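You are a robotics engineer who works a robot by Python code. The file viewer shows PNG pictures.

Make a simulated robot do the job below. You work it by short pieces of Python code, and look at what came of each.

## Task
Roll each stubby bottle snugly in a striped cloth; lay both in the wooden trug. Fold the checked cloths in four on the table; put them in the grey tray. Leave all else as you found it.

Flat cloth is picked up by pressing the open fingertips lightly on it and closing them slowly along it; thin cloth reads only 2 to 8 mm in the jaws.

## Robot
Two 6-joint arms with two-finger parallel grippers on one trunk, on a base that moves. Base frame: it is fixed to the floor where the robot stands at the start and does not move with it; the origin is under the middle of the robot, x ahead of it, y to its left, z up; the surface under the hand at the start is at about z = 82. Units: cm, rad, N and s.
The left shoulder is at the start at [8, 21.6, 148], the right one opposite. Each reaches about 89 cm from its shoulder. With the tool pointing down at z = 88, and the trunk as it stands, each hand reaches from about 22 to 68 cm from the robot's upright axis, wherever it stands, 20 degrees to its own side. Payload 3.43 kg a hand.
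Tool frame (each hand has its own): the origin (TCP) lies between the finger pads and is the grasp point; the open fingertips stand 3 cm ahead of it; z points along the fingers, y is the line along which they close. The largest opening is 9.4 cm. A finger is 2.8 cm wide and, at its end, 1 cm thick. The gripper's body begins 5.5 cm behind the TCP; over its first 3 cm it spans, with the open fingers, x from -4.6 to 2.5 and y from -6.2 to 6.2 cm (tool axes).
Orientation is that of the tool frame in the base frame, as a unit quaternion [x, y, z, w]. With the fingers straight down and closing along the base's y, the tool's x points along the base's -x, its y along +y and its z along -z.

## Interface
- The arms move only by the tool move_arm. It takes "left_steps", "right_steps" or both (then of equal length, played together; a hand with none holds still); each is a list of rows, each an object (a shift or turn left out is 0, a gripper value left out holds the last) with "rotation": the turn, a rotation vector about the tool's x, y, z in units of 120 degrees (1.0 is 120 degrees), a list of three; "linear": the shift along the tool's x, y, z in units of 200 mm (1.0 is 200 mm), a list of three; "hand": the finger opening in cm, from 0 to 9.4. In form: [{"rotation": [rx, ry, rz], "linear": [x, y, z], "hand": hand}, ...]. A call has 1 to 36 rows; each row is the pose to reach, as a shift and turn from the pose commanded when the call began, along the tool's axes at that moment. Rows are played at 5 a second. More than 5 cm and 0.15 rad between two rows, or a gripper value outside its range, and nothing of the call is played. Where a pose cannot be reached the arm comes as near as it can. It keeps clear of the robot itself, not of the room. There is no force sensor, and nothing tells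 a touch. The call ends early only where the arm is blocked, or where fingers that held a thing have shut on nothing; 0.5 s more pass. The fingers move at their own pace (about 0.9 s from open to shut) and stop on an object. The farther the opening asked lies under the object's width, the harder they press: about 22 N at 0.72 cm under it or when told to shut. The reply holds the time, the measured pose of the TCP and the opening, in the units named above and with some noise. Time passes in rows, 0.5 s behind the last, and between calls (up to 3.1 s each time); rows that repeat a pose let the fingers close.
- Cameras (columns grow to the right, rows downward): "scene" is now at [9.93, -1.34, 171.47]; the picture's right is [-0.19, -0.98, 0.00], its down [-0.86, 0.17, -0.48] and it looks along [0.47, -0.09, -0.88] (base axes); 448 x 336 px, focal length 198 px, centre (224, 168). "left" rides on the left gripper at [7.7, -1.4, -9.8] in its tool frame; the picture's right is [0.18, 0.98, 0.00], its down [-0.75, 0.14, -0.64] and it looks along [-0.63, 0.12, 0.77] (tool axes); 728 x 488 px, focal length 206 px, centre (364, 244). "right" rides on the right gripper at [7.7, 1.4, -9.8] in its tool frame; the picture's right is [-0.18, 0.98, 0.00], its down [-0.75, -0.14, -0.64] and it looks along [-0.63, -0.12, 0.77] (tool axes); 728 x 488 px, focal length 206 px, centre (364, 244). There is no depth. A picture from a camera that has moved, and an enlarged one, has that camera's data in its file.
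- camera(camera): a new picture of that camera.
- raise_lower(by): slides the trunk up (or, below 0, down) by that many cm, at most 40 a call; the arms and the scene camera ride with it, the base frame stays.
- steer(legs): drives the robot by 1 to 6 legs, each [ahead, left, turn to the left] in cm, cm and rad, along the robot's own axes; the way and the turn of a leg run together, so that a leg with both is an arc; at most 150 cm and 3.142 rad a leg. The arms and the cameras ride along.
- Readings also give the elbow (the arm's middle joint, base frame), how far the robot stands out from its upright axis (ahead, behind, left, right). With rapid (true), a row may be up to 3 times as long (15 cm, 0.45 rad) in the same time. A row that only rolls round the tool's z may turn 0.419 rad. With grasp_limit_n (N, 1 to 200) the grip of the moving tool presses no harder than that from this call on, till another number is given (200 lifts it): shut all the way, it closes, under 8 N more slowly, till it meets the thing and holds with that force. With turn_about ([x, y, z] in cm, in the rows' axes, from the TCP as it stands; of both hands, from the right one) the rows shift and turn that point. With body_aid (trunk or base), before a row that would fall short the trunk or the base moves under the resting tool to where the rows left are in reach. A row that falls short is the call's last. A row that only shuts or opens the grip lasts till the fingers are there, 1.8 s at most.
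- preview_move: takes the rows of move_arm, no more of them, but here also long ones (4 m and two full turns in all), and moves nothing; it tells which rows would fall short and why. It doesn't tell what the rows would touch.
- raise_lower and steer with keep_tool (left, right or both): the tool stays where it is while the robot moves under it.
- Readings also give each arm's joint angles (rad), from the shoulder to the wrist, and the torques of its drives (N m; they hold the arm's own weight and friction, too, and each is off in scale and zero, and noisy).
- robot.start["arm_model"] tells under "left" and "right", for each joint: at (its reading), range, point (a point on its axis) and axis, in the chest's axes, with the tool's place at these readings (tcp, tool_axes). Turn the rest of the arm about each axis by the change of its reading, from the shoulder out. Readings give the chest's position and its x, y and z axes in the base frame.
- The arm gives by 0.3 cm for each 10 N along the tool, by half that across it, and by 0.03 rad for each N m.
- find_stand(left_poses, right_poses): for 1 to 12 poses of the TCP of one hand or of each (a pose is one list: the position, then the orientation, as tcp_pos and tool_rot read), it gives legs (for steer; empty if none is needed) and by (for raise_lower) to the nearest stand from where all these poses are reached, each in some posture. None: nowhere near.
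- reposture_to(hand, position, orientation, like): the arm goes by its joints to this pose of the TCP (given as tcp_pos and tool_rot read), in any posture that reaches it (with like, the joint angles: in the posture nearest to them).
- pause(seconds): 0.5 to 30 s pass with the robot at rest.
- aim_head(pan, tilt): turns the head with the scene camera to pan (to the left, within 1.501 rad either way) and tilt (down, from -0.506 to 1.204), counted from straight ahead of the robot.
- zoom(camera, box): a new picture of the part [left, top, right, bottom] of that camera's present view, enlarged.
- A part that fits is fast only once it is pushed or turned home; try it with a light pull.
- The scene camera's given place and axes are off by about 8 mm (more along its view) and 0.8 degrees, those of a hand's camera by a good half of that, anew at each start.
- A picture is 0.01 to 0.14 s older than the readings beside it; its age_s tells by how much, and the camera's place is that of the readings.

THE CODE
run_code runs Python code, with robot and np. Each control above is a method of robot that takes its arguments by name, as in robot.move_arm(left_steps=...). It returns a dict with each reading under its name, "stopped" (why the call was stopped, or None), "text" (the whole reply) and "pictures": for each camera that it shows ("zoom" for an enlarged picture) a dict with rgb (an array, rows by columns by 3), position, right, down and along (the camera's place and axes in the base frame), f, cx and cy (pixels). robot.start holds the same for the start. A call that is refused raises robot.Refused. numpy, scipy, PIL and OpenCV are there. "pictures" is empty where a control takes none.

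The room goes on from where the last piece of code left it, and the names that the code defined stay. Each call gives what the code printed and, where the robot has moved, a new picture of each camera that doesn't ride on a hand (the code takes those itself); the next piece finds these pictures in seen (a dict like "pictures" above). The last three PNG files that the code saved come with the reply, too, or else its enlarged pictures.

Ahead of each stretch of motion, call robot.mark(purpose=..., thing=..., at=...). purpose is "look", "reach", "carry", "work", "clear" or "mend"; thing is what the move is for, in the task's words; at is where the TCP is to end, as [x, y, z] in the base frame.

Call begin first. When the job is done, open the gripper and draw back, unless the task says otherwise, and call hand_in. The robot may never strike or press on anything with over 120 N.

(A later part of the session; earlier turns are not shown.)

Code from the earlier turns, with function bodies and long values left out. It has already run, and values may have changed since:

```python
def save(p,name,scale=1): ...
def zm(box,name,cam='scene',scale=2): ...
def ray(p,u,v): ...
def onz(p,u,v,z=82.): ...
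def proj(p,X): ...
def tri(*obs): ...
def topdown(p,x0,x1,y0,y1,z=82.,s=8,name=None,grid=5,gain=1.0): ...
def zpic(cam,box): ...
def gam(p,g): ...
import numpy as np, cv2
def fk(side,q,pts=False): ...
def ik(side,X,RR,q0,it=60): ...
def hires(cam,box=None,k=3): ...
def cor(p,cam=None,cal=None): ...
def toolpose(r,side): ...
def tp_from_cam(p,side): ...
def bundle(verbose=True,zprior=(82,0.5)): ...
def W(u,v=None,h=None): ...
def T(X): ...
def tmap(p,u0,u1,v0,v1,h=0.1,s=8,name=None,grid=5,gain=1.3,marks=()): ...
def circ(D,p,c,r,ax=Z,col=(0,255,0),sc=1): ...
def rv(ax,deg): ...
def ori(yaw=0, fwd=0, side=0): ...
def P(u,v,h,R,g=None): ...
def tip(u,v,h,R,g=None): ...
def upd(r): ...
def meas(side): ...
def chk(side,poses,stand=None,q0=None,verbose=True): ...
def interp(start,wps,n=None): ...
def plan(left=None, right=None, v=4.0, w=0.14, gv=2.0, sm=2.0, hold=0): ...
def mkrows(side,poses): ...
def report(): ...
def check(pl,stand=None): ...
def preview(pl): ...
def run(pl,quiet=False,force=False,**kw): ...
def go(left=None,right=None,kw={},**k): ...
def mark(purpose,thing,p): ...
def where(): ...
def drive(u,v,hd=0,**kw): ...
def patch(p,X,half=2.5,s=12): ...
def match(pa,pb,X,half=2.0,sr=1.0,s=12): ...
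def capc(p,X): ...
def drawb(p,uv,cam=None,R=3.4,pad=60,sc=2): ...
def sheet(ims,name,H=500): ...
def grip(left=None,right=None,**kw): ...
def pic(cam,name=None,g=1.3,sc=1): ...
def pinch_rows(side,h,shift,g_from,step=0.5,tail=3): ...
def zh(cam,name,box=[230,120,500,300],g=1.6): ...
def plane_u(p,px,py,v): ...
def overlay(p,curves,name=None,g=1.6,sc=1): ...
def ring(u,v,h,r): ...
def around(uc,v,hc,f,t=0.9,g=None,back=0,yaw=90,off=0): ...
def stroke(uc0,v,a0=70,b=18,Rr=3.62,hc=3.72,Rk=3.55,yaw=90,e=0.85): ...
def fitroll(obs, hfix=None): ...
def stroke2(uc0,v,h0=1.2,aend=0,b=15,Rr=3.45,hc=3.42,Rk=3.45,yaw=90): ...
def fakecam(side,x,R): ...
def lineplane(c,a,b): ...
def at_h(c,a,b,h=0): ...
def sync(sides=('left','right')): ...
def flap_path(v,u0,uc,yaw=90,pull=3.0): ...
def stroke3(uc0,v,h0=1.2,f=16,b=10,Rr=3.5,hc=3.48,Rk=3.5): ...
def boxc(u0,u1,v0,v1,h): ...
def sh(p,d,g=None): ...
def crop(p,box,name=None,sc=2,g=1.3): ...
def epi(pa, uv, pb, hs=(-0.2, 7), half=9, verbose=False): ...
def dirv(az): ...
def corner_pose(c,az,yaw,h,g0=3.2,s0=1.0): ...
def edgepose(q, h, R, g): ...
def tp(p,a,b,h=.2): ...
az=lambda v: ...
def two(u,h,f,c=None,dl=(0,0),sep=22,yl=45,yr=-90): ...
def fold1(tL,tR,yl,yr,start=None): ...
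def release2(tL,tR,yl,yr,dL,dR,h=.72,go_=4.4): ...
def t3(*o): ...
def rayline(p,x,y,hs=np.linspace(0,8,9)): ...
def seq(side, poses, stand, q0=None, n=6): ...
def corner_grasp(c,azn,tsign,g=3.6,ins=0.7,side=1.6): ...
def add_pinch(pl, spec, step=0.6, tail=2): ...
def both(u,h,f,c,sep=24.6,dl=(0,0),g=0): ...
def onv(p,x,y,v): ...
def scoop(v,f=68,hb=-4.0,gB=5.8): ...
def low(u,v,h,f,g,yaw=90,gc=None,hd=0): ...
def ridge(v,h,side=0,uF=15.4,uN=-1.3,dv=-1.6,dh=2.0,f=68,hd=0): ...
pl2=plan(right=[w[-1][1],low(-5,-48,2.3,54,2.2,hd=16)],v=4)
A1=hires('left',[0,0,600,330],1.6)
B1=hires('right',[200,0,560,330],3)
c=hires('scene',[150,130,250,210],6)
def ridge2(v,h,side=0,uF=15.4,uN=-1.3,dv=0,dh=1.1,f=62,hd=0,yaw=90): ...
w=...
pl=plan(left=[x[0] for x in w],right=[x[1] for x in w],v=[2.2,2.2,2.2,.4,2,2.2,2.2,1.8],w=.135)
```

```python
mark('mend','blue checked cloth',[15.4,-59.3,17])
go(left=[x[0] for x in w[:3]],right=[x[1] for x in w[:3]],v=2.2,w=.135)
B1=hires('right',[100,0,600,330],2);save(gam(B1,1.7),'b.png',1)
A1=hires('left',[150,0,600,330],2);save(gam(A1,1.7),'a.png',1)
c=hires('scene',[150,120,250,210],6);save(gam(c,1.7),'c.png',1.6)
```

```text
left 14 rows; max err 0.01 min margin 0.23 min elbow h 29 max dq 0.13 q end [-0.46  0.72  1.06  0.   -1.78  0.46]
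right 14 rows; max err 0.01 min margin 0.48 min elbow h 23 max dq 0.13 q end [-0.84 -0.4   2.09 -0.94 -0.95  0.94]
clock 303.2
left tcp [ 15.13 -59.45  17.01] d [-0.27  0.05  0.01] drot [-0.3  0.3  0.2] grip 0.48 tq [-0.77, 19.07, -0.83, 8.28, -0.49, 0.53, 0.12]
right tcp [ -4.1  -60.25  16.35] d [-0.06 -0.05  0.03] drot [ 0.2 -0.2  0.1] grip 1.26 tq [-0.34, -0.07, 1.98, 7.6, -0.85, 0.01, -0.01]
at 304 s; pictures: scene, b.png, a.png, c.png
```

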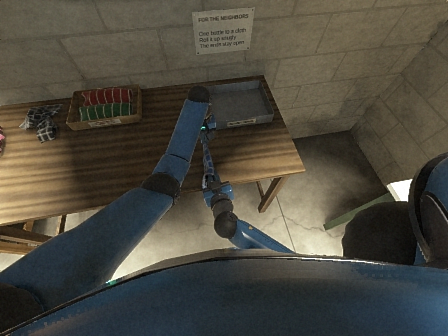

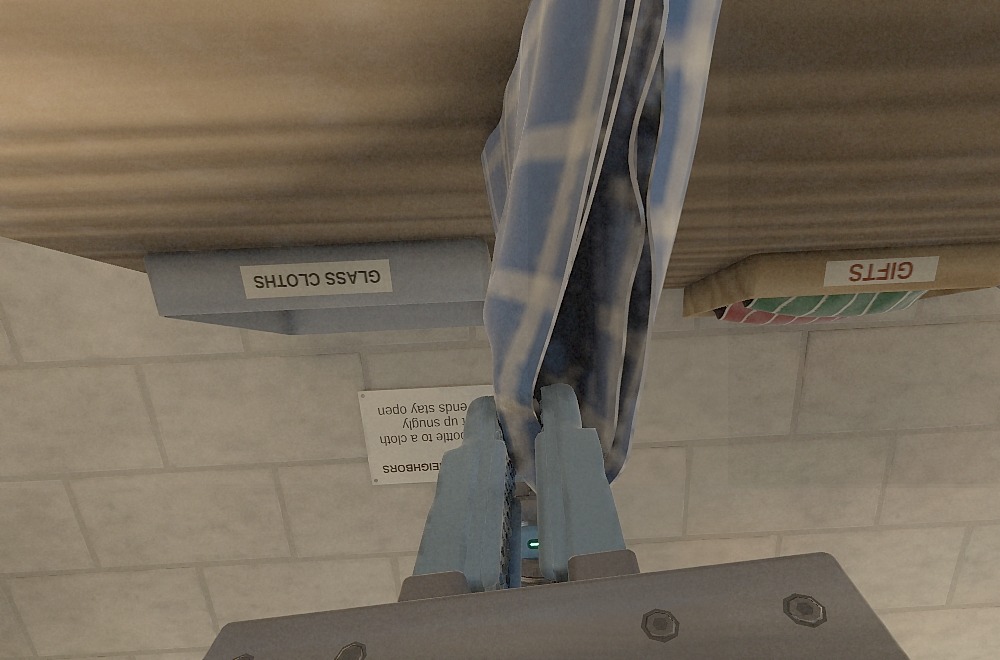

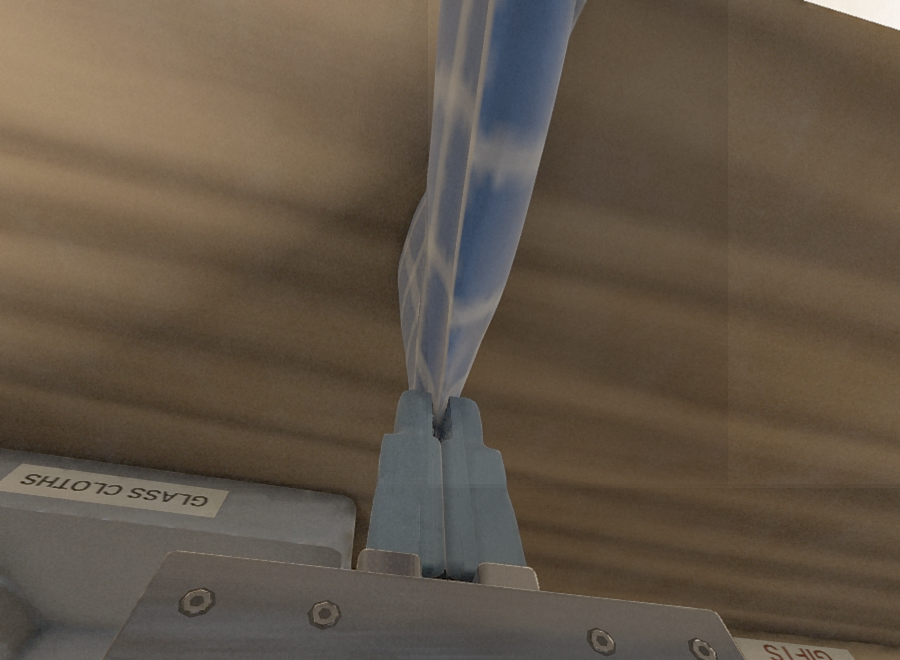

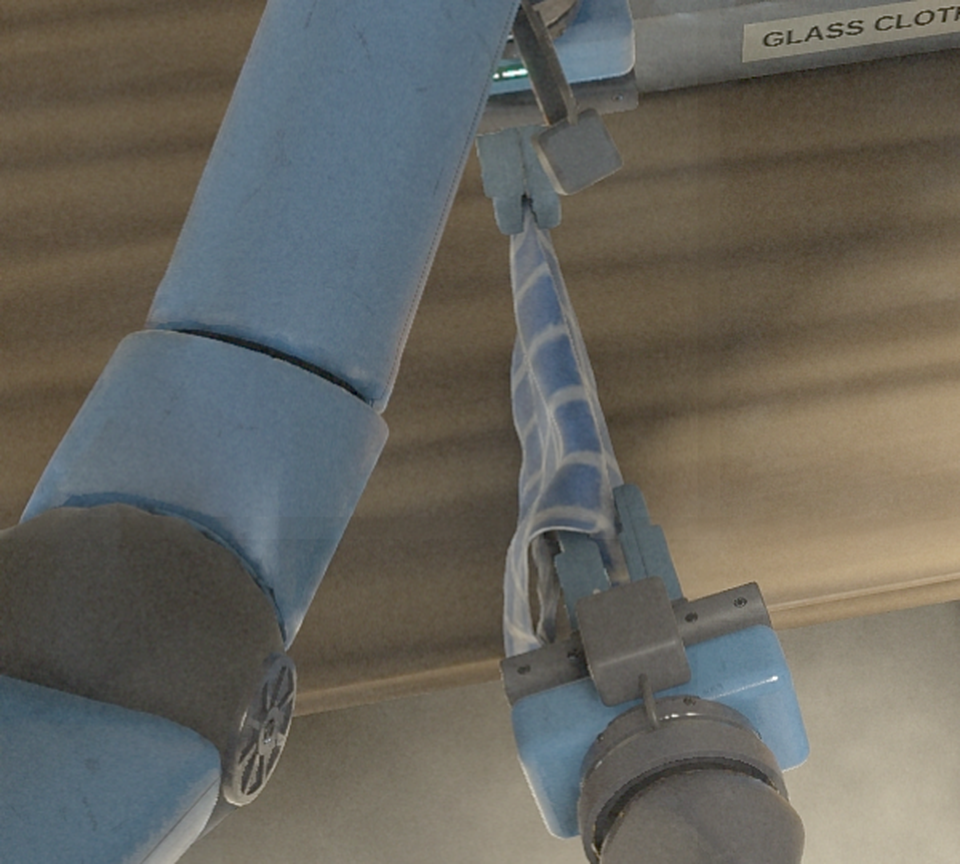

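```python
mark('work','blue checked cloth',[15.4,-44.4,3.8])
go(left=[x[0] for x in w[4:]],right=[x[1] for x in w[4:]],v=[2,2.2,2.2,1.8],w=.135)
B1=hires('right',[200,0,560,330],3);save(gam(B1,1.7),'b.png',1)
c=hires('scene',[150,130,250,210],6);save(gam(c,1.7),'c.png',1.6)
tmap(c,-6,22,-66,-38,0.8,26,'a.png',grid=2,gain=1.7);
```

```text
left 15 rows; max err 0.01 min margin 0.23 min elbow h 29 max dq 0.10 q end [ 0.08  0.62  0.6   0.85 -1.39 -0.32]
right 15 rows; max err 0.00 min margin 0.48 min elbow h 23 max dq 0.12 q end [-0.99 -0.12  1.53 -0.94 -0.8  -0.25]
clock 307.1
left tcp [ 15.32 -44.33   3.82] d [-0.08  0.04  0.01] drot [ 0.1 -0.1 -0.1] grip 0.44 tq [-2.0, 15.78, -0.45, 7.15, 1.0, -0.26, 0.07]
right tcp [ -3.57 -47.05   3.5 ] d [-0.1   0.07  0.01] drot [ 0.1 -0.3 -0.1] grip 1.29 tq [-0.49, 7.31, 1.85, 7.37, -0.73, 0.11, -0.05]
at 307 s; pictures: scene, b.png, c.png, a.png
```

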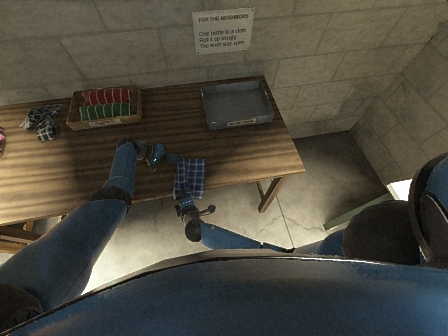

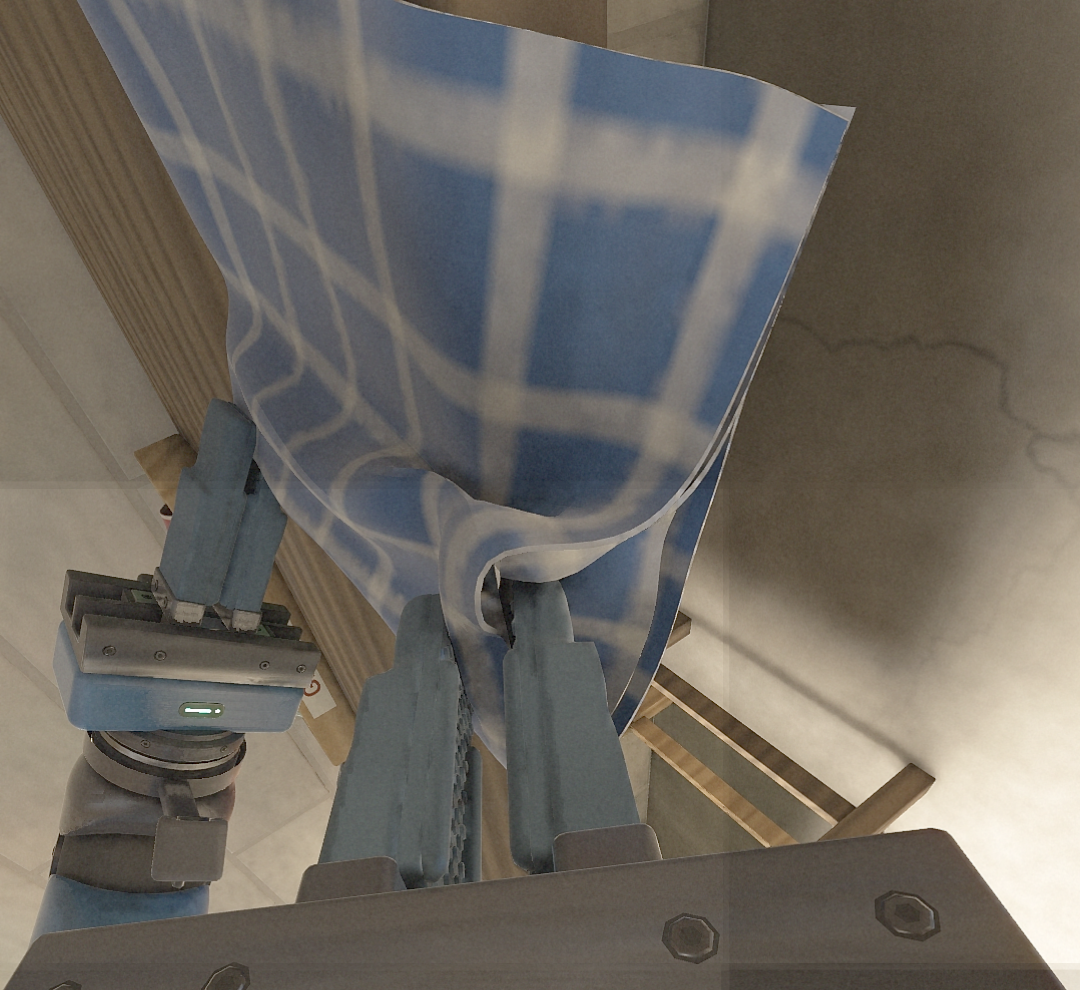

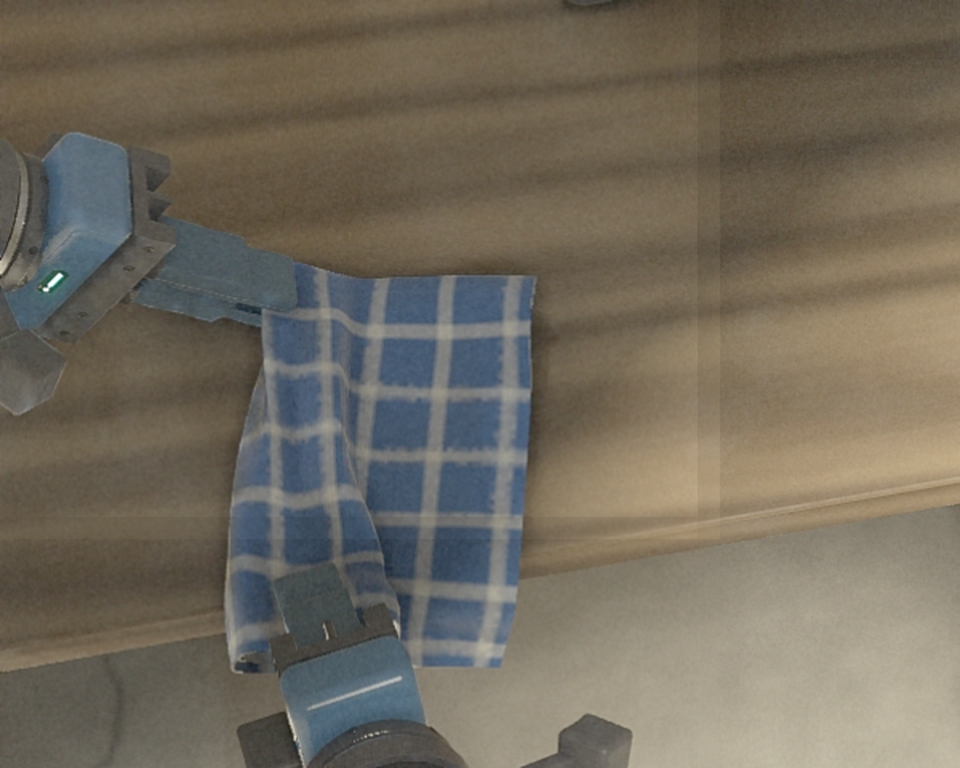

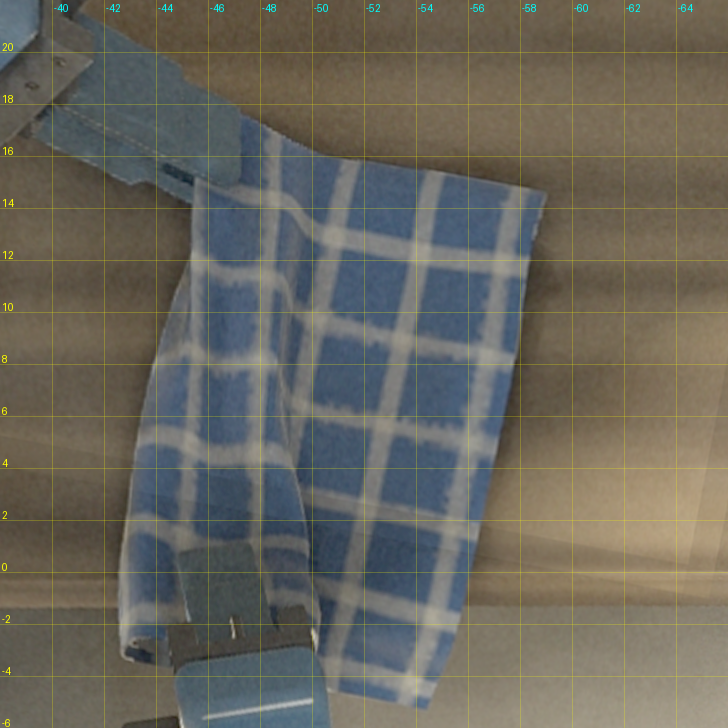

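```python
def along(p,d,g=None): return (p[0]+d*p[1][:,2],p[1],p[2] if g is None else g)
def open_lowfix(p,g,g0=0.5):
    y=p[1][:,1]*np.sign(p[1][2,1]);return (p[0]+y*(g-g0)/2,p[1],g)
F1,N1=ridge2(-44.2,1.55,-48,uN=-1.0,dv=-0.2,dh=0.25,f=56,hd=18,yaw=88)
N2=open_lowfix(N1,3.0,1.3);N3=sh(along(N2,-2.0),[-2.0,-.6,-0.9]);N4=low(-7.5,-50,-1.5,62,5,hd=8)
F2=open_lowfix(F1,3.0);F3=sh(along(F2,-2.5),[0,2.0,-.6]);F4=tip(14,-33,9,ori(0,0,-25),4)
pl=plan(left=[F1,None,None,F2,F3,F4],right=[N1,N2,N3,sh(N3,[-1,-.6,-.5]),N4,None],v=[1.2,1,1.5,1.2,2,3],gv=1.0,sm=1.2)
check(pl);preview(pl)
```

```text
left 17 rows; max err 0.01 min margin 0.21 min elbow h 29 max dq 0.19 q end [ 0.2   0.48  1.25  0.44 -1.8  -0.12]
right 17 rows; max err 0.01 min margin 0.69 min elbow h 23 max dq 0.15 q end [-1.17 -0.21  1.53 -1.15 -0.98 -0.01]
right hand would fall short: row 12, 13, 14, 15, 16, 17 (row 12: the arm would meet the robot's body; short by 1.4 cm and 0.07 rad; no clear posture reaches the last pose from here; it does with the base 0.0 cm ahead and 10.0 to the left; it does with the tool turned by [-0.07, 0.244, 0.0] rad about the base axes; with body_aid the robot looks for a place from which the rows are in reach)
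at 307 s; pictures: scene
```

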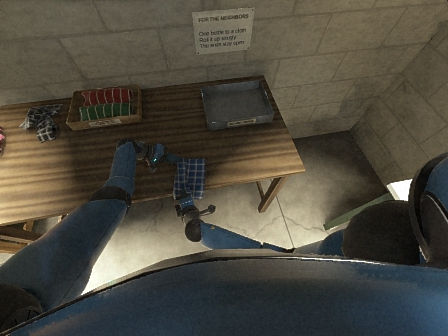

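```python
def scoop(v,f=68,hb=-4.0,gB=5.8,hd=0,ge=.6,deep=.7):
    return [low(-2,v,hb,f,gB,hd=hd),low(deep,v,hb,f,gB,hd=hd),low(-.1,v,-2.7,f,gB-1.1,hd=hd),low(-.55,v,-1.2,f,gB-2.5,hd=hd),low(-.6,v,.05,f,gB-3.6,hd=hd),low(-.6,v,.15,f,ge,gc=0,hd=hd)]
for hd,f in((18,62),(22,66),(14,58)):
    N4=low(-6.0,-50.5,-3,f,6,hd=hd)
    pl=plan(left=[F1,None,None,F2,F3,F4],right=[N1,N2,N3,sh(N3,[-1,-.6,-.5]),N4,None],v=[1.2,1,1.5,1.2,2,3],gv=1.0,sm=1.2)
    pl2=plan(right=[N4,low(-5,-50,-5,f,7,hd=hd)]+scoop(-49.5,f,-5,7,hd),v=4)
    print(hd,f);preview(pl);preview(pl2)
```

```text
18 62
every row is in reach
every row is in reach
22 66
every row is in reach
every row is in reach
14 58
every row is in reach
every row is in reach
at 307 s; pictures: scene
```

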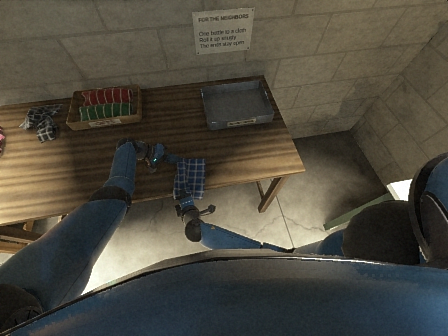

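```python
N4=low(-6.0,-50.5,-3,62,6,hd=16)
pl=plan(left=[F1,None,None,F2,F3,F4],right=[N1,N2,N3,sh(N3,[-1,-.6,-.5]),N4,None],v=[1.2,1,1.5,1.2,2,3],gv=1.0,sm=1.2)
preview(pl)
mark('clear','blue checked cloth',[-7.2,-51,1])
run(pl)
B1=hires('right',[130,0,600,330],2.2);save(gam(B1,1.7),'b.png',1)
c=hires('scene',[150,130,250,210],6);save(gam(c,1.7),'c.png',1.6)
A1=hires('left',[0,0,500,330],2);save(gam(A1,1.7),'a.png',1)
```

```text
every row is in reach
left 18 rows; max err 0.01 min margin 0.21 min elbow h 29 max dq 0.19 q end [ 0.2   0.48  1.25  0.44 -1.8  -0.12]
right 18 rows; max err 0.00 min margin 0.80 min elbow h 23 max dq 0.09 q end [-1.03 -0.25  1.52 -1.16 -0.72 -0.11]
clock 311.1
left tcp [ 13.82 -31.66  11.69] d [-0.18  0.07 -0.03] drot [ 0.2 -0.2 -0.1] grip 3.88 tq [-2.36, 15.17, -0.18, 6.95, 0.44, -0.21, -0.04]
right tcp [ -7.32 -50.83   1.06] d [-0.13  0.01  0.  ] drot [0.1 0.  0.1] grip 6.09 tq [-0.06, 3.78, 1.74, 7.33, -0.89, -0.13, -0.11]
at 311 s; pictures: scene, b.png, c.png, a.png
```

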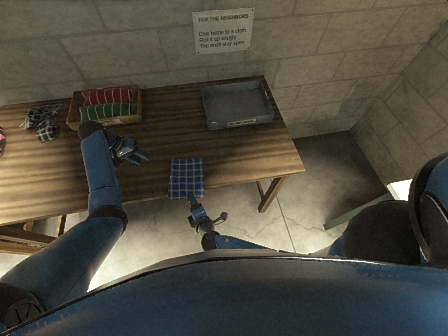

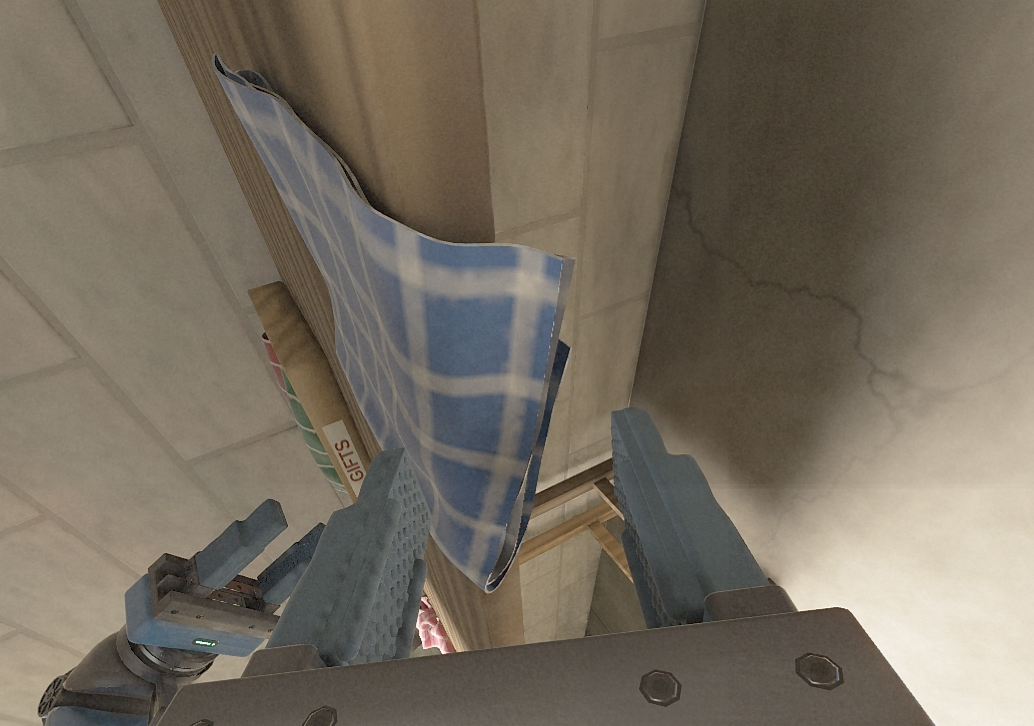

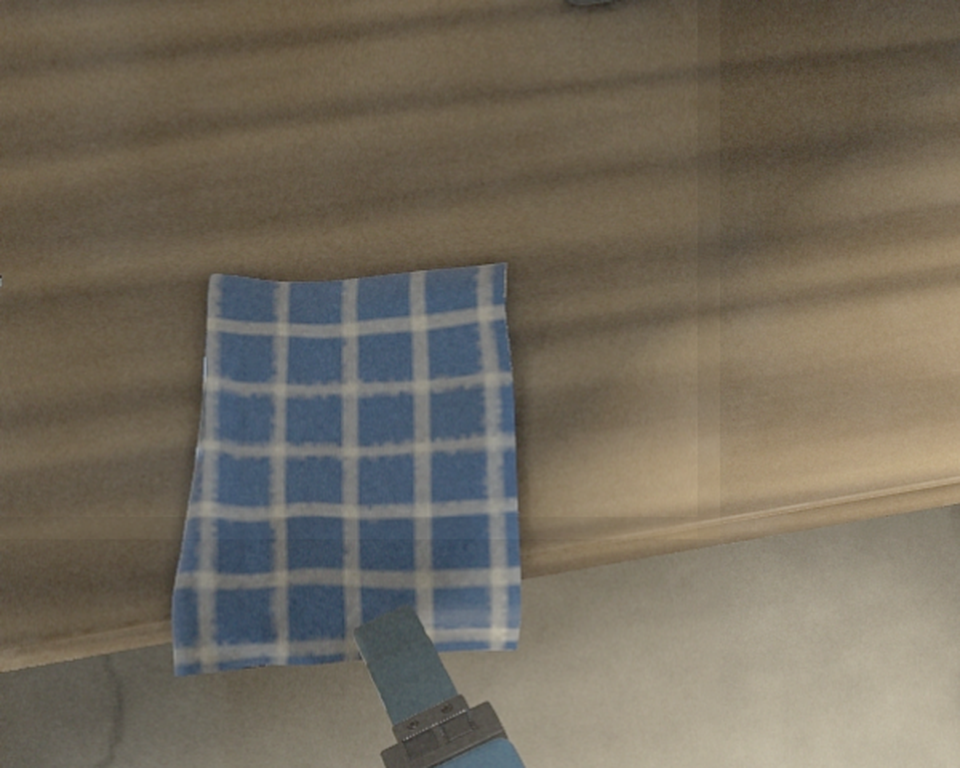

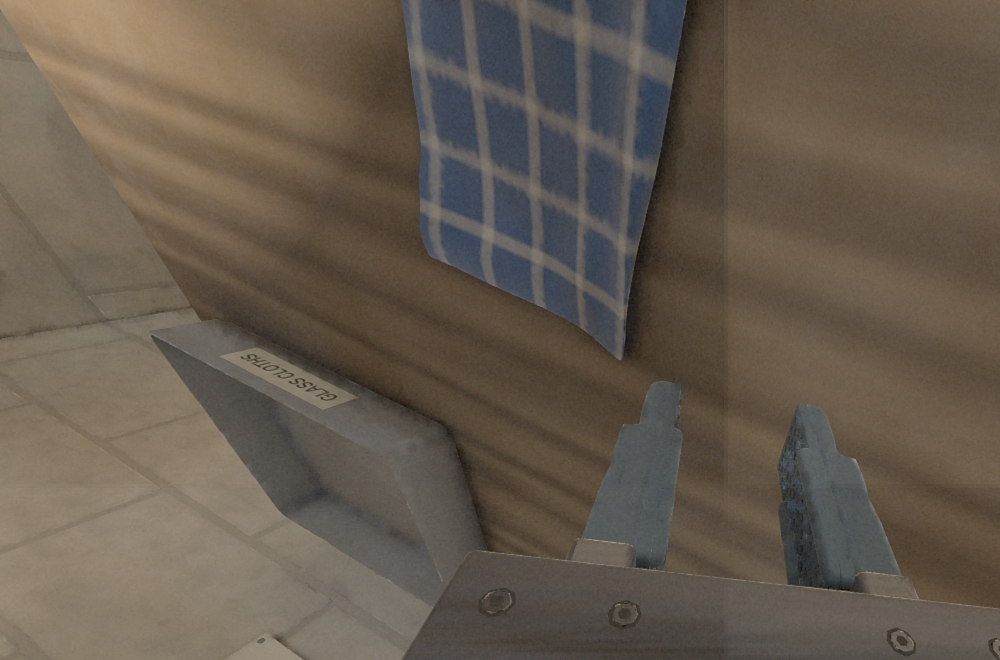

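```python
tmap(c,-6,22,-62,-36,1.0,26,'a.png',grid=2,gain=1.7)
print('top R corner',t3((B1,563,258),(c,517/1.6,651/1.6)))
print('spine near',t3((B1,489,592),(c,176/1.6,674/1.6)))
for (x,y),v in (((540,392),-51.0),((527,470),-47.7),((570,347),-52.5)): print(onv(B1,x,y,v).round(2))
for hd,f in((0,56),(4,58),(8,62),(0,50)):
    pl2=plan(right=[low(-5,-49,-5,f,7.2,hd=hd)]+scoop(-48.6,f,-5,7.2,hd),v=4)
    print(hd,f);preview(pl2)
TS=hires('scene',[195,70,285,135],6);save(gam(TS,1.7),'b.png',1.8)
```

```text
top R corner (array([ -3.4, -55.1,  -2.8]), [0.17, 0.17])
spine near (array([ -3. , -40.2,   0.7]), [0.13, 0.13])
[ -3.32 -51.    -2.27]
[ -3.29 -47.7   -1.71]
[ -3.72 -52.5   -3.07]
0 56
right hand would fall short: row 3, 4 (row 3: the arm would meet the robot's body; short by 0.3 cm and 0.035 rad; another posture of the arm reaches the last pose; with body_aid the robot looks for a place from which the rows are in reach)
4 58
every row is in reach
8 62
every row is in reach
0 50
every row is in reach
at 311 s; pictures: scene, a.png, b.png
```

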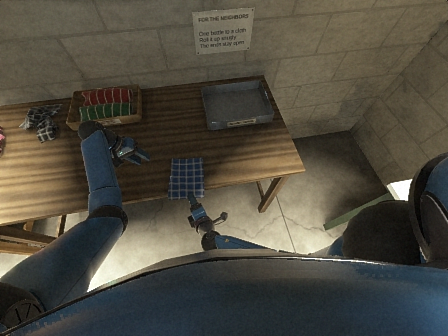

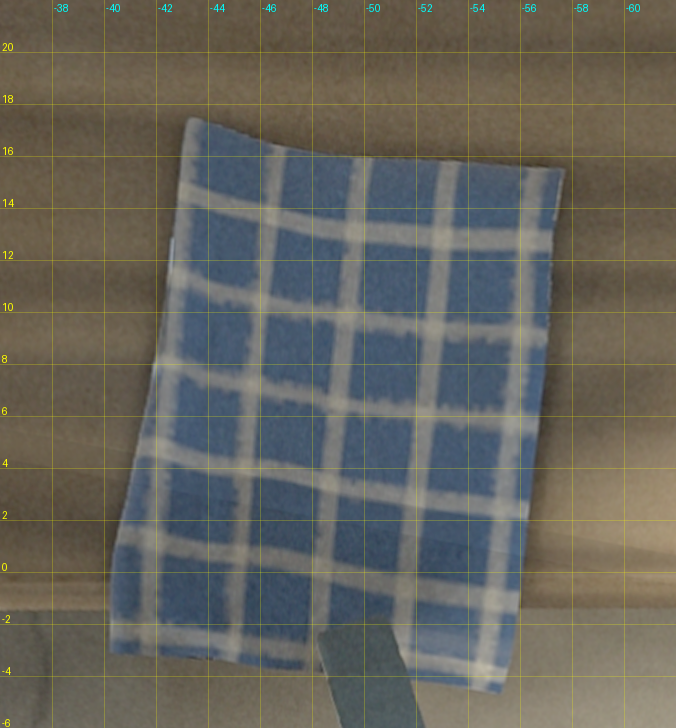

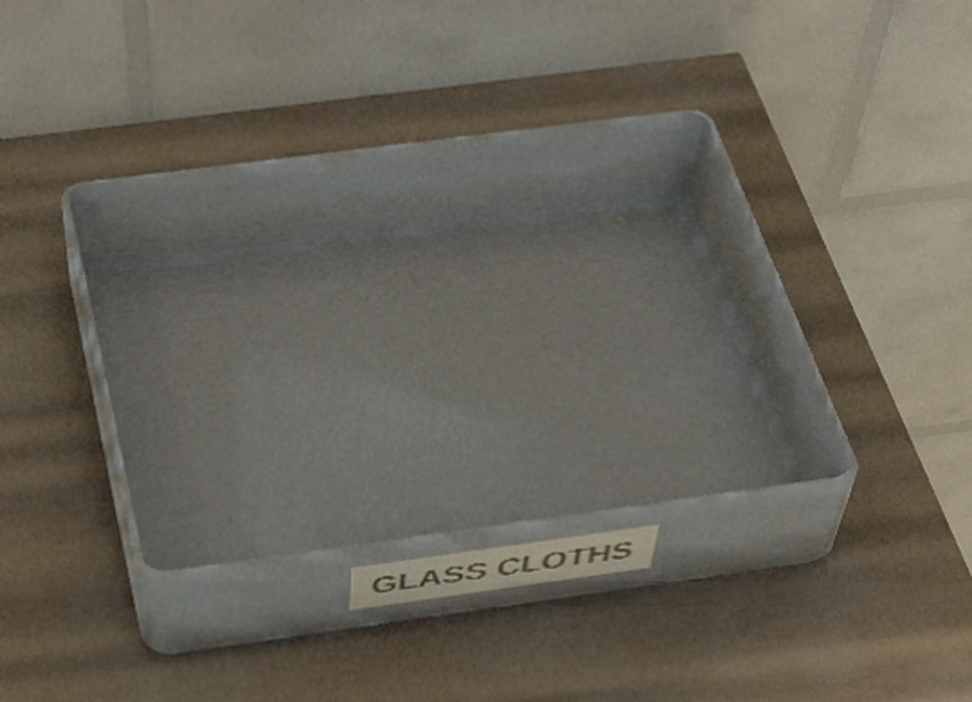

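```python
for n_,(x,y) in dict(nl=(170,655),nr=(815,561)).items(): print('foot',n_,tp(TS,x/1.8,y/1.8,0).round(1))
for h in (5,5.5,6,6.5):
    print(h,[tp(TS,x/1.8,y/1.8,h).round(1)[:2] for x,y in((170,571),(835,476),(85,181),(690,111),(68,230),(128,545),(716,135),(853,450))])
print(t3((TS,137/1.8,565/1.8),(A1,445,426)),t3((TS,855/1.8,468/1.8),(A1,152,332)))
tmap(TS,26,66,-102,-58,6.0,20,'a.png',grid=2,gain=1.7);
```

```text
foot nl [ 31.6 -64.1   0. ]
foot nr [ 31.7 -96.9   0. ]
5 [array([ 32.4, -64.5]), array([ 32.6, -97. ]), array([ 59.4, -64.4]), array([ 59.3, -97.3]), array([ 55.9, -63. ]), array([ 34.3, -62.8]), array([ 57.2, -98.2]), array([ 34.1, -98.4])]
5.5 [array([ 32. , -64.4]), array([ 32.2, -96.8]), array([ 58.8, -64.3]), array([ 58.7, -97.1]), array([ 55.3, -62.9]), array([ 33.9, -62.8]), array([ 56.6, -97.9]), array([ 33.6, -98.1])]
6 [array([ 31.6, -64.4]), array([ 31.7, -96.5]), array([ 58.2, -64.3]), array([ 58.1, -96.8]), array([ 54.7, -62.9]), array([ 33.5, -62.7]), array([ 56. , -97.6]), array([ 33.2, -97.9])]
6.5 [array([ 31.1, -64.3]), array([ 31.3, -96.2]), array([ 57.6, -64.2]), array([ 57.5, -96.5]), array([ 54.2, -62.9]), array([ 33. , -62.7]), array([ 55.4, -97.4]), array([ 32.7, -97.6])]
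(array([ 33.1, -63.5,   1.6]), [2.23, 2.23]) (array([ 31.8, -97.6,   5.9]), [0.25, 0.25])
at 311 s; pictures: a.png
```

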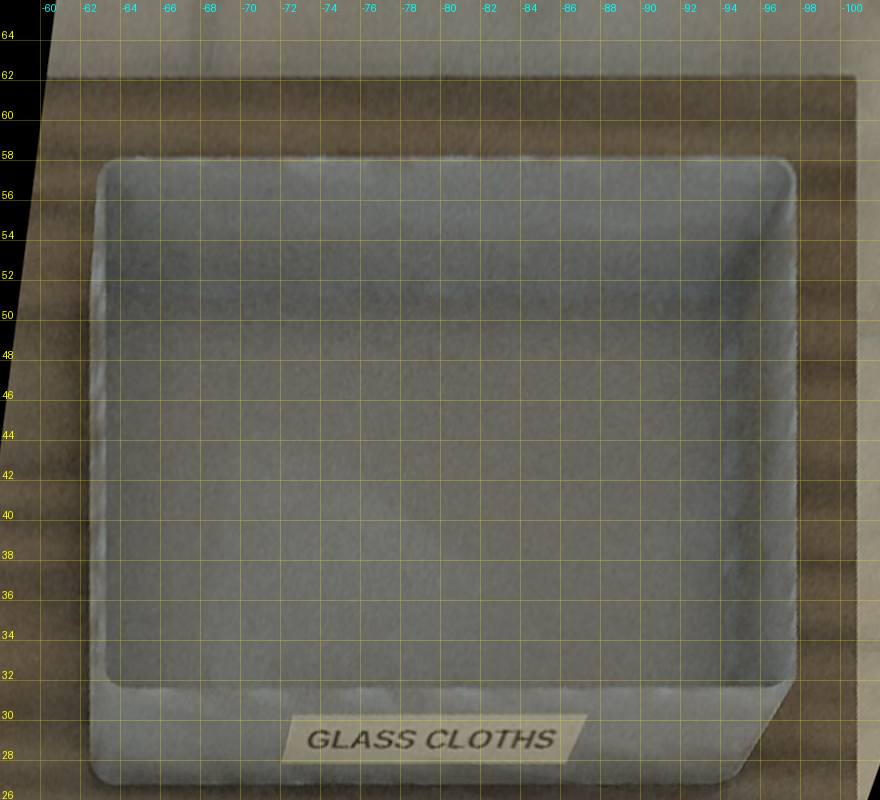

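```python
def skew(f,a,yaw=90):
    R=ori(yaw,f);y=R[:,1]*np.sign(R[2,1]);return rv(y,a)@R
v_=-47.9;f_=58;hd_=4
Rr=[low(-5.2,-49,-4.9,f_,7.6,hd=hd_+3),low(-.35,v_,-4.6,f_,7.7,hd=hd_),low(-.5,v_,-3.2,f_,6.4,hd=hd_),low(-.9,v_,-1.7,f_,4.9,hd=hd_),low(-.7,v_,-.3,f_,3.6,hd=hd_),low(-.5,v_,.35,f_,2.4,hd=hd_),low(-.5,v_,.4,f_,.8,gc=0,hd=hd_)]
pl=plan(right=Rr,v=[1.8,1.8,1.2,1.1,1.0,.9,.8],gv=1.1,sm=1.0,hold=1)
preview(pl)
mark('reach','blue checked cloth',[-2.8,v_,2.3])
run(pl,grasp_limit_n=18)
B1=hires('right',[200,60,560,330],3);save(gam(B1,1.7),'b.png',1)
c=hires('scene',[150,130,250,210],6);save(gam(c,1.7),'c.png',1.6)
```

```text
every row is in reach
right 14 rows; max err 0.01 min margin 0.80 min elbow h 23 max dq 0.10 q end [-1.02 -0.06  1.43 -1.02 -0.94 -0.17]
clock 314.3
left tcp [ 13.86 -31.67  11.75] d [-0.14  0.07  0.03] drot [ 0.1 -0.2 -0.2] grip 3.88 tq [-1.96, 14.93, -0.71, 7.18, 0.54, -0.14, 0.02]
right tcp [ -2.99 -48.03   2.32] d [-0.16  0.03 -0.01] drot [-0.  -0.4 -0. ] grip 0.75 tq [0.25, 7.81, 1.89, 7.17, -0.9, -0.11, -0.14]
at 314 s; pictures: scene, b.png, c.png
```

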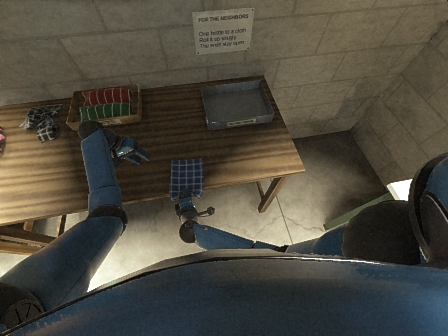

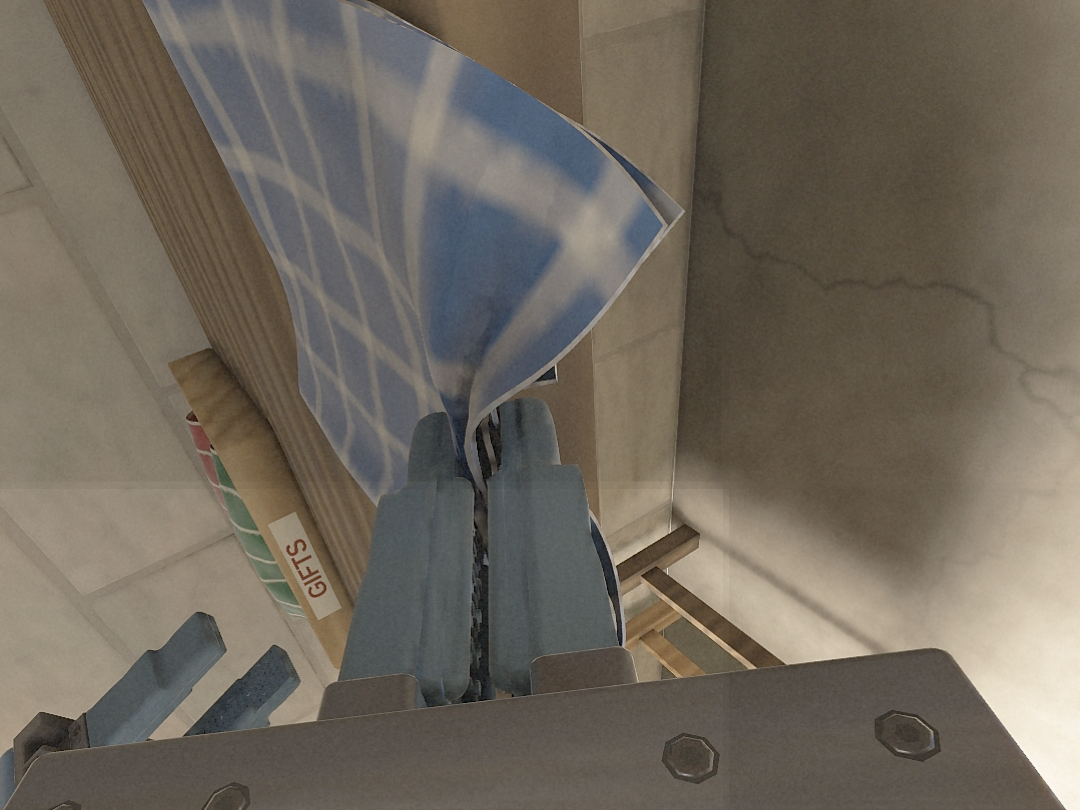

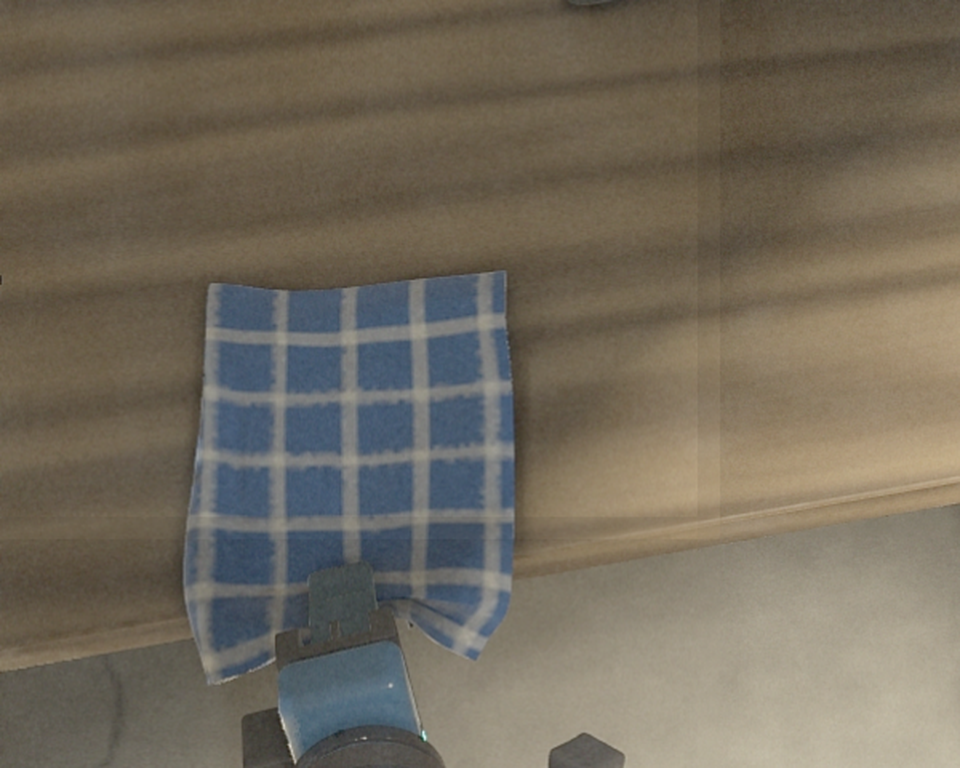

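```python
mark('carry','blue checked cloth',[9,-62,28])
pl=plan(right=[tip(1.5,-48.3,6,skew(56,6),0),tip(5.5,-51,16,skew(52,9),0),tip(12,-62,26.5,skew(50,10),0)],v=[2,2.8,3])
preview(pl);run(pl)
B1=hires('right',[130,0,600,330],2.2);save(gam(B1,1.7),'b.png',1)
A1=hires('left',[0,100,400,488],2);save(gam(A1,1.7),'a.png',1)
c=hires('scene',[150,100,270,210],6);save(gam(c,1.7),'c.png',1.3)
```

```text
every row is in reach
right 15 rows; max err 0.01 min margin 0.36 min elbow h 23 max dq 0.12 q end [-0.32  0.07  2.2  -0.08 -1.39 -1.35]
clock 317.9
left tcp [ 13.88 -31.67  11.73] d [-0.12  0.06  0.01] drot [ 0.1 -0.2 -0.2] grip 3.88 tq [-2.16, 15.25, -0.58, 6.88, 0.52, -0.18, 0.04]
right tcp [  9.6  -62.57  28.41] d [-0.14 -0.04  0.01] drot [ 0.1 -0.2  0.1] grip 0.68 tq [-0.16, 11.56, 1.88, 7.02, -0.24, 0.6, -0.04]
at 319 s; pictures: scene, b.png, a.png, c.png
```

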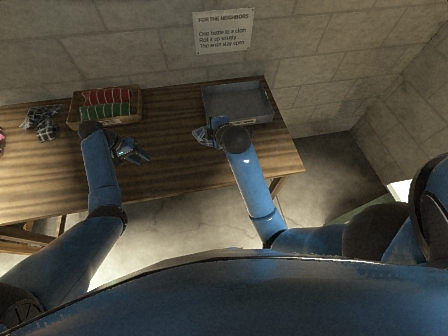

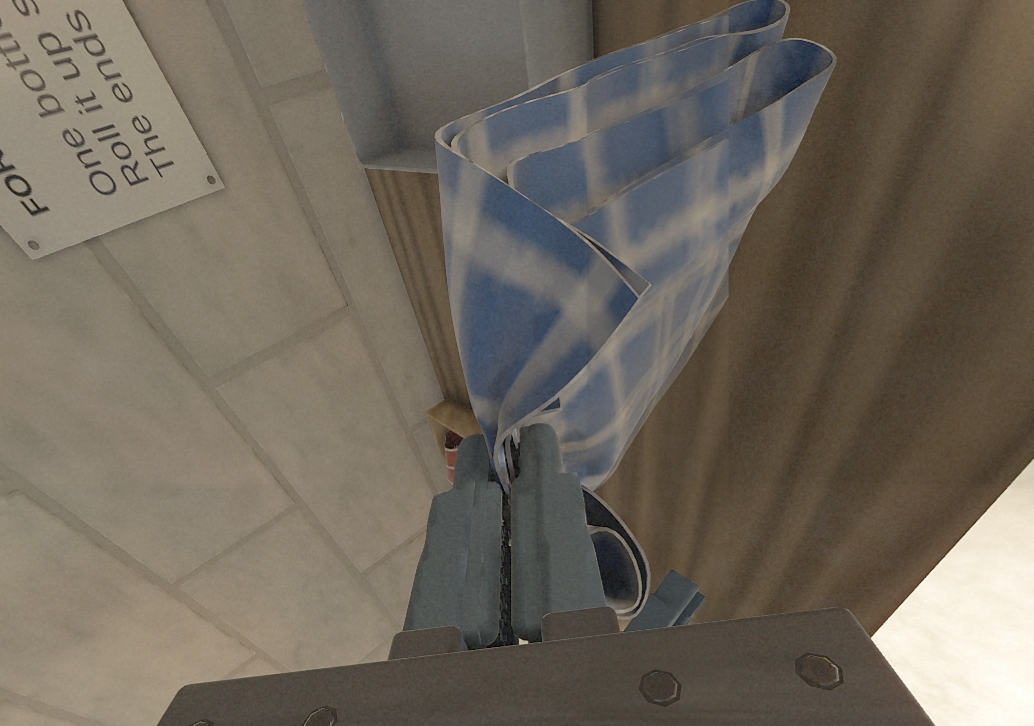

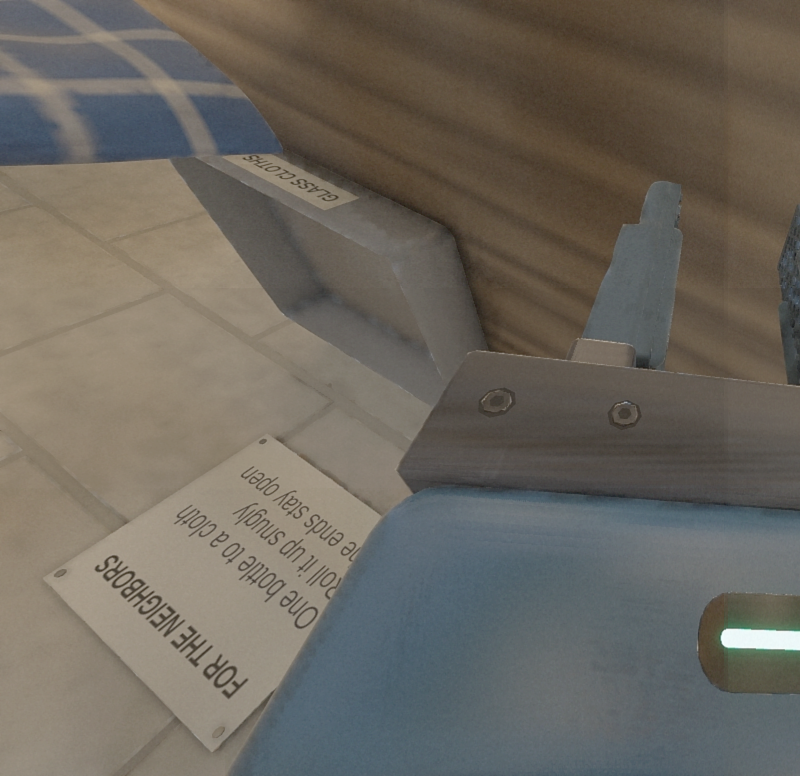

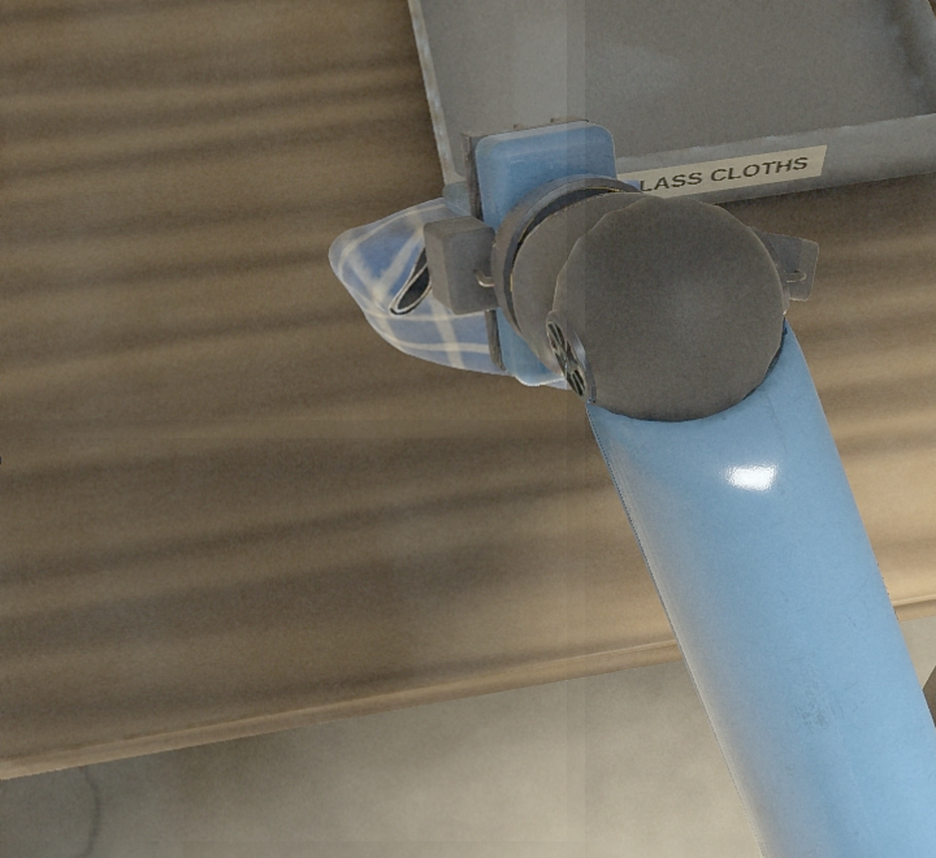

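```python
mark('carry','blue checked cloth',[38.5,-88.5,6.5])
drive(-29,-60)
vt=-88.6
w=[tip(42,-82,26.5,skew(50,10),0),tip(53,vt,25.5,skew(48,10),0),tip(54,vt,19.5,skew(46,10),0),tip(52,vt,15.5,skew(45,10),0),tip(48.5,vt,11.8,skew(44,10),0),tip(44,vt,7.6,skew(42,10),0),tip(41,vt,5.2,skew(41,10),0)]
pl=plan(right=w,v=[3.5,3.2,2.5,2,2,2,1.8]);preview(pl);run(pl)
B1=hires('right',[100,0,620,330],2);save(gam(B1,1.7),'b.png',1)
c=hires('scene',[200,90,320,190],6);save(gam(c,1.7),'c.png',1.3)
```

```text
stopped None now [-28.76 -60.17 141.16  -0.04] [64.0, 41.0, 37.0, 37.0]
every row is in reach
right 25 rows; max err 0.00 min margin 0.37 min elbow h 24 max dq 0.15 q end [ 0.23  0.36  1.2   0.41 -0.93 -2.01]
clock 326.5
left tcp [ 29.65 -36.75  11.73] d [-0.28  0.14  0.02] drot [-0.  -0.2  0. ] grip 3.88 tq [-2.19, 14.58, -0.4, 7.38, 0.5, -0.18, 0.04]
right tcp [ 38.8  -89.02   7.5 ] d [-0.26  0.1   0.07] drot [ 0.1 -0.1  0.1] grip 0.68 tq [-0.07, 18.86, 1.85, 7.63, 0.4, 0.23, -0.04]
at 327 s; pictures: scene, b.png, c.png
```

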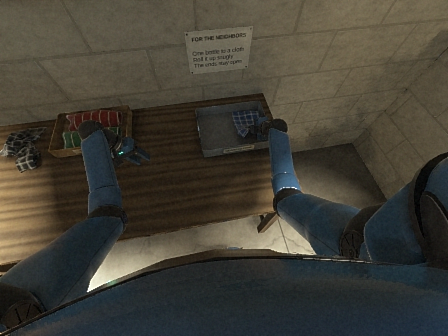

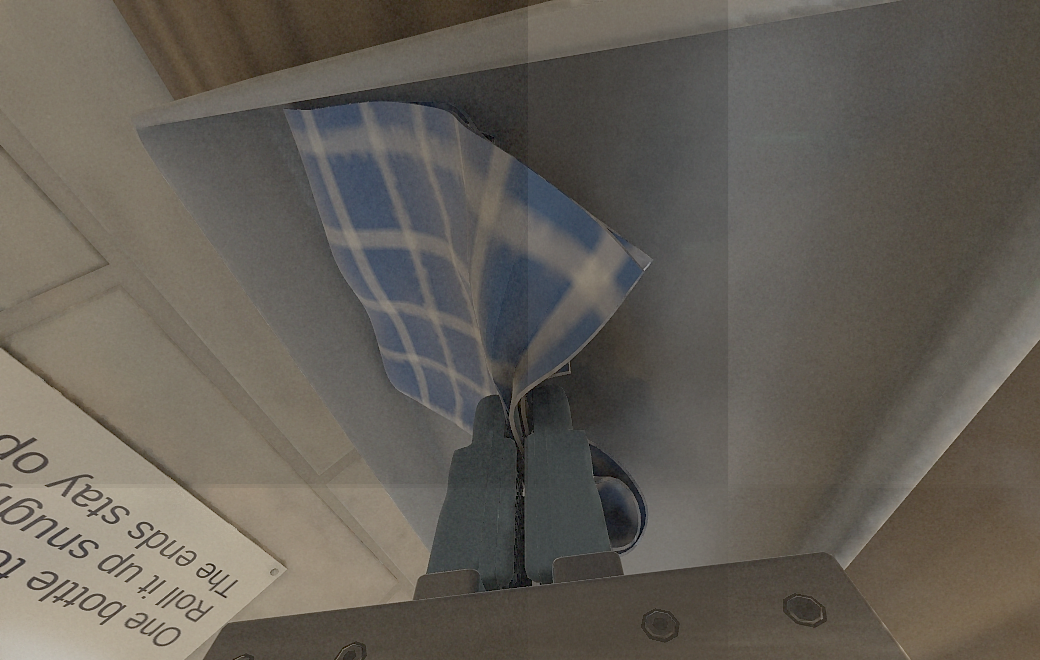

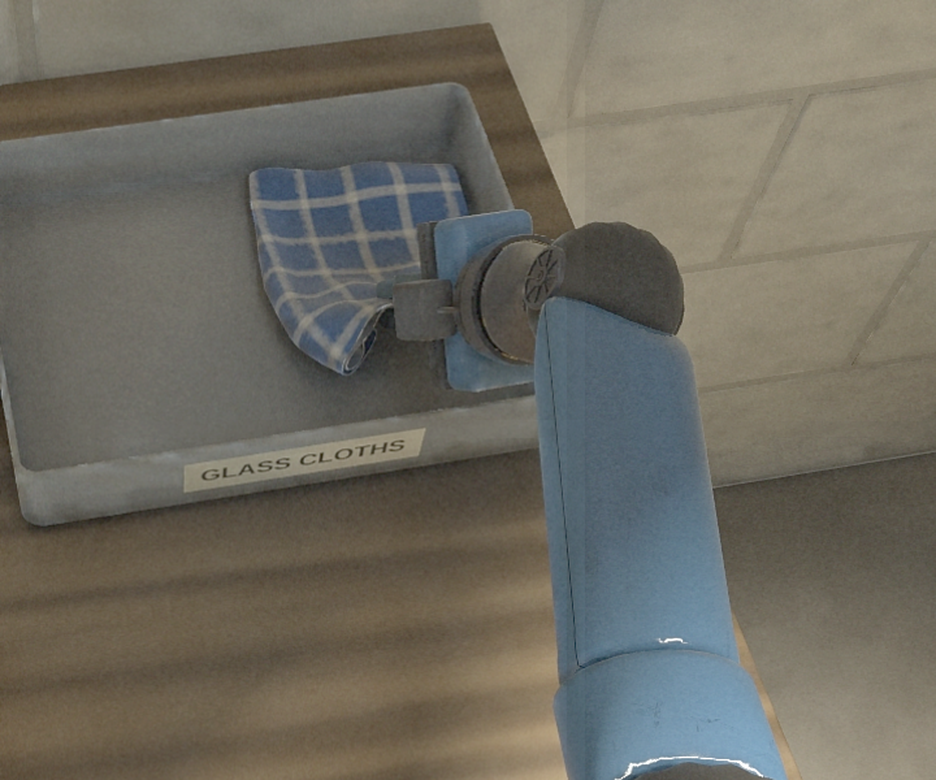

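```python
print('spine corner',t3((B1,628,552),(c,347/1.3,373/1.3)))
print('far left',t3((B1,392,388),(c,250/1.3,171/1.3)),'far right',t3((B1,287,110),(c,453/1.3,164/1.3)))
print([tp(B1,652,260,h).round(1) for h in(1,2,3,4)])
tmap(c,28,62,-102,-72,1.8,24,'a.png',grid=2,gain=1.7);
```

```text
spine corner (array([ 36.3, -84. ,   5.3]), [0.37, 0.37])
far left (array([ 56.3, -82.5,   2.2]), [0.12, 0.12]) far right (array([ 54.7, -96.6,   1.6]), [0.23, 0.23])
[array([ 38.5, -92.2,   1. ]), array([ 38. , -92.7,   2. ]), array([ 37.5, -93.2,   3. ]), array([ 37. , -93.6,   4. ])]
at 327 s; pictures: a.png
```

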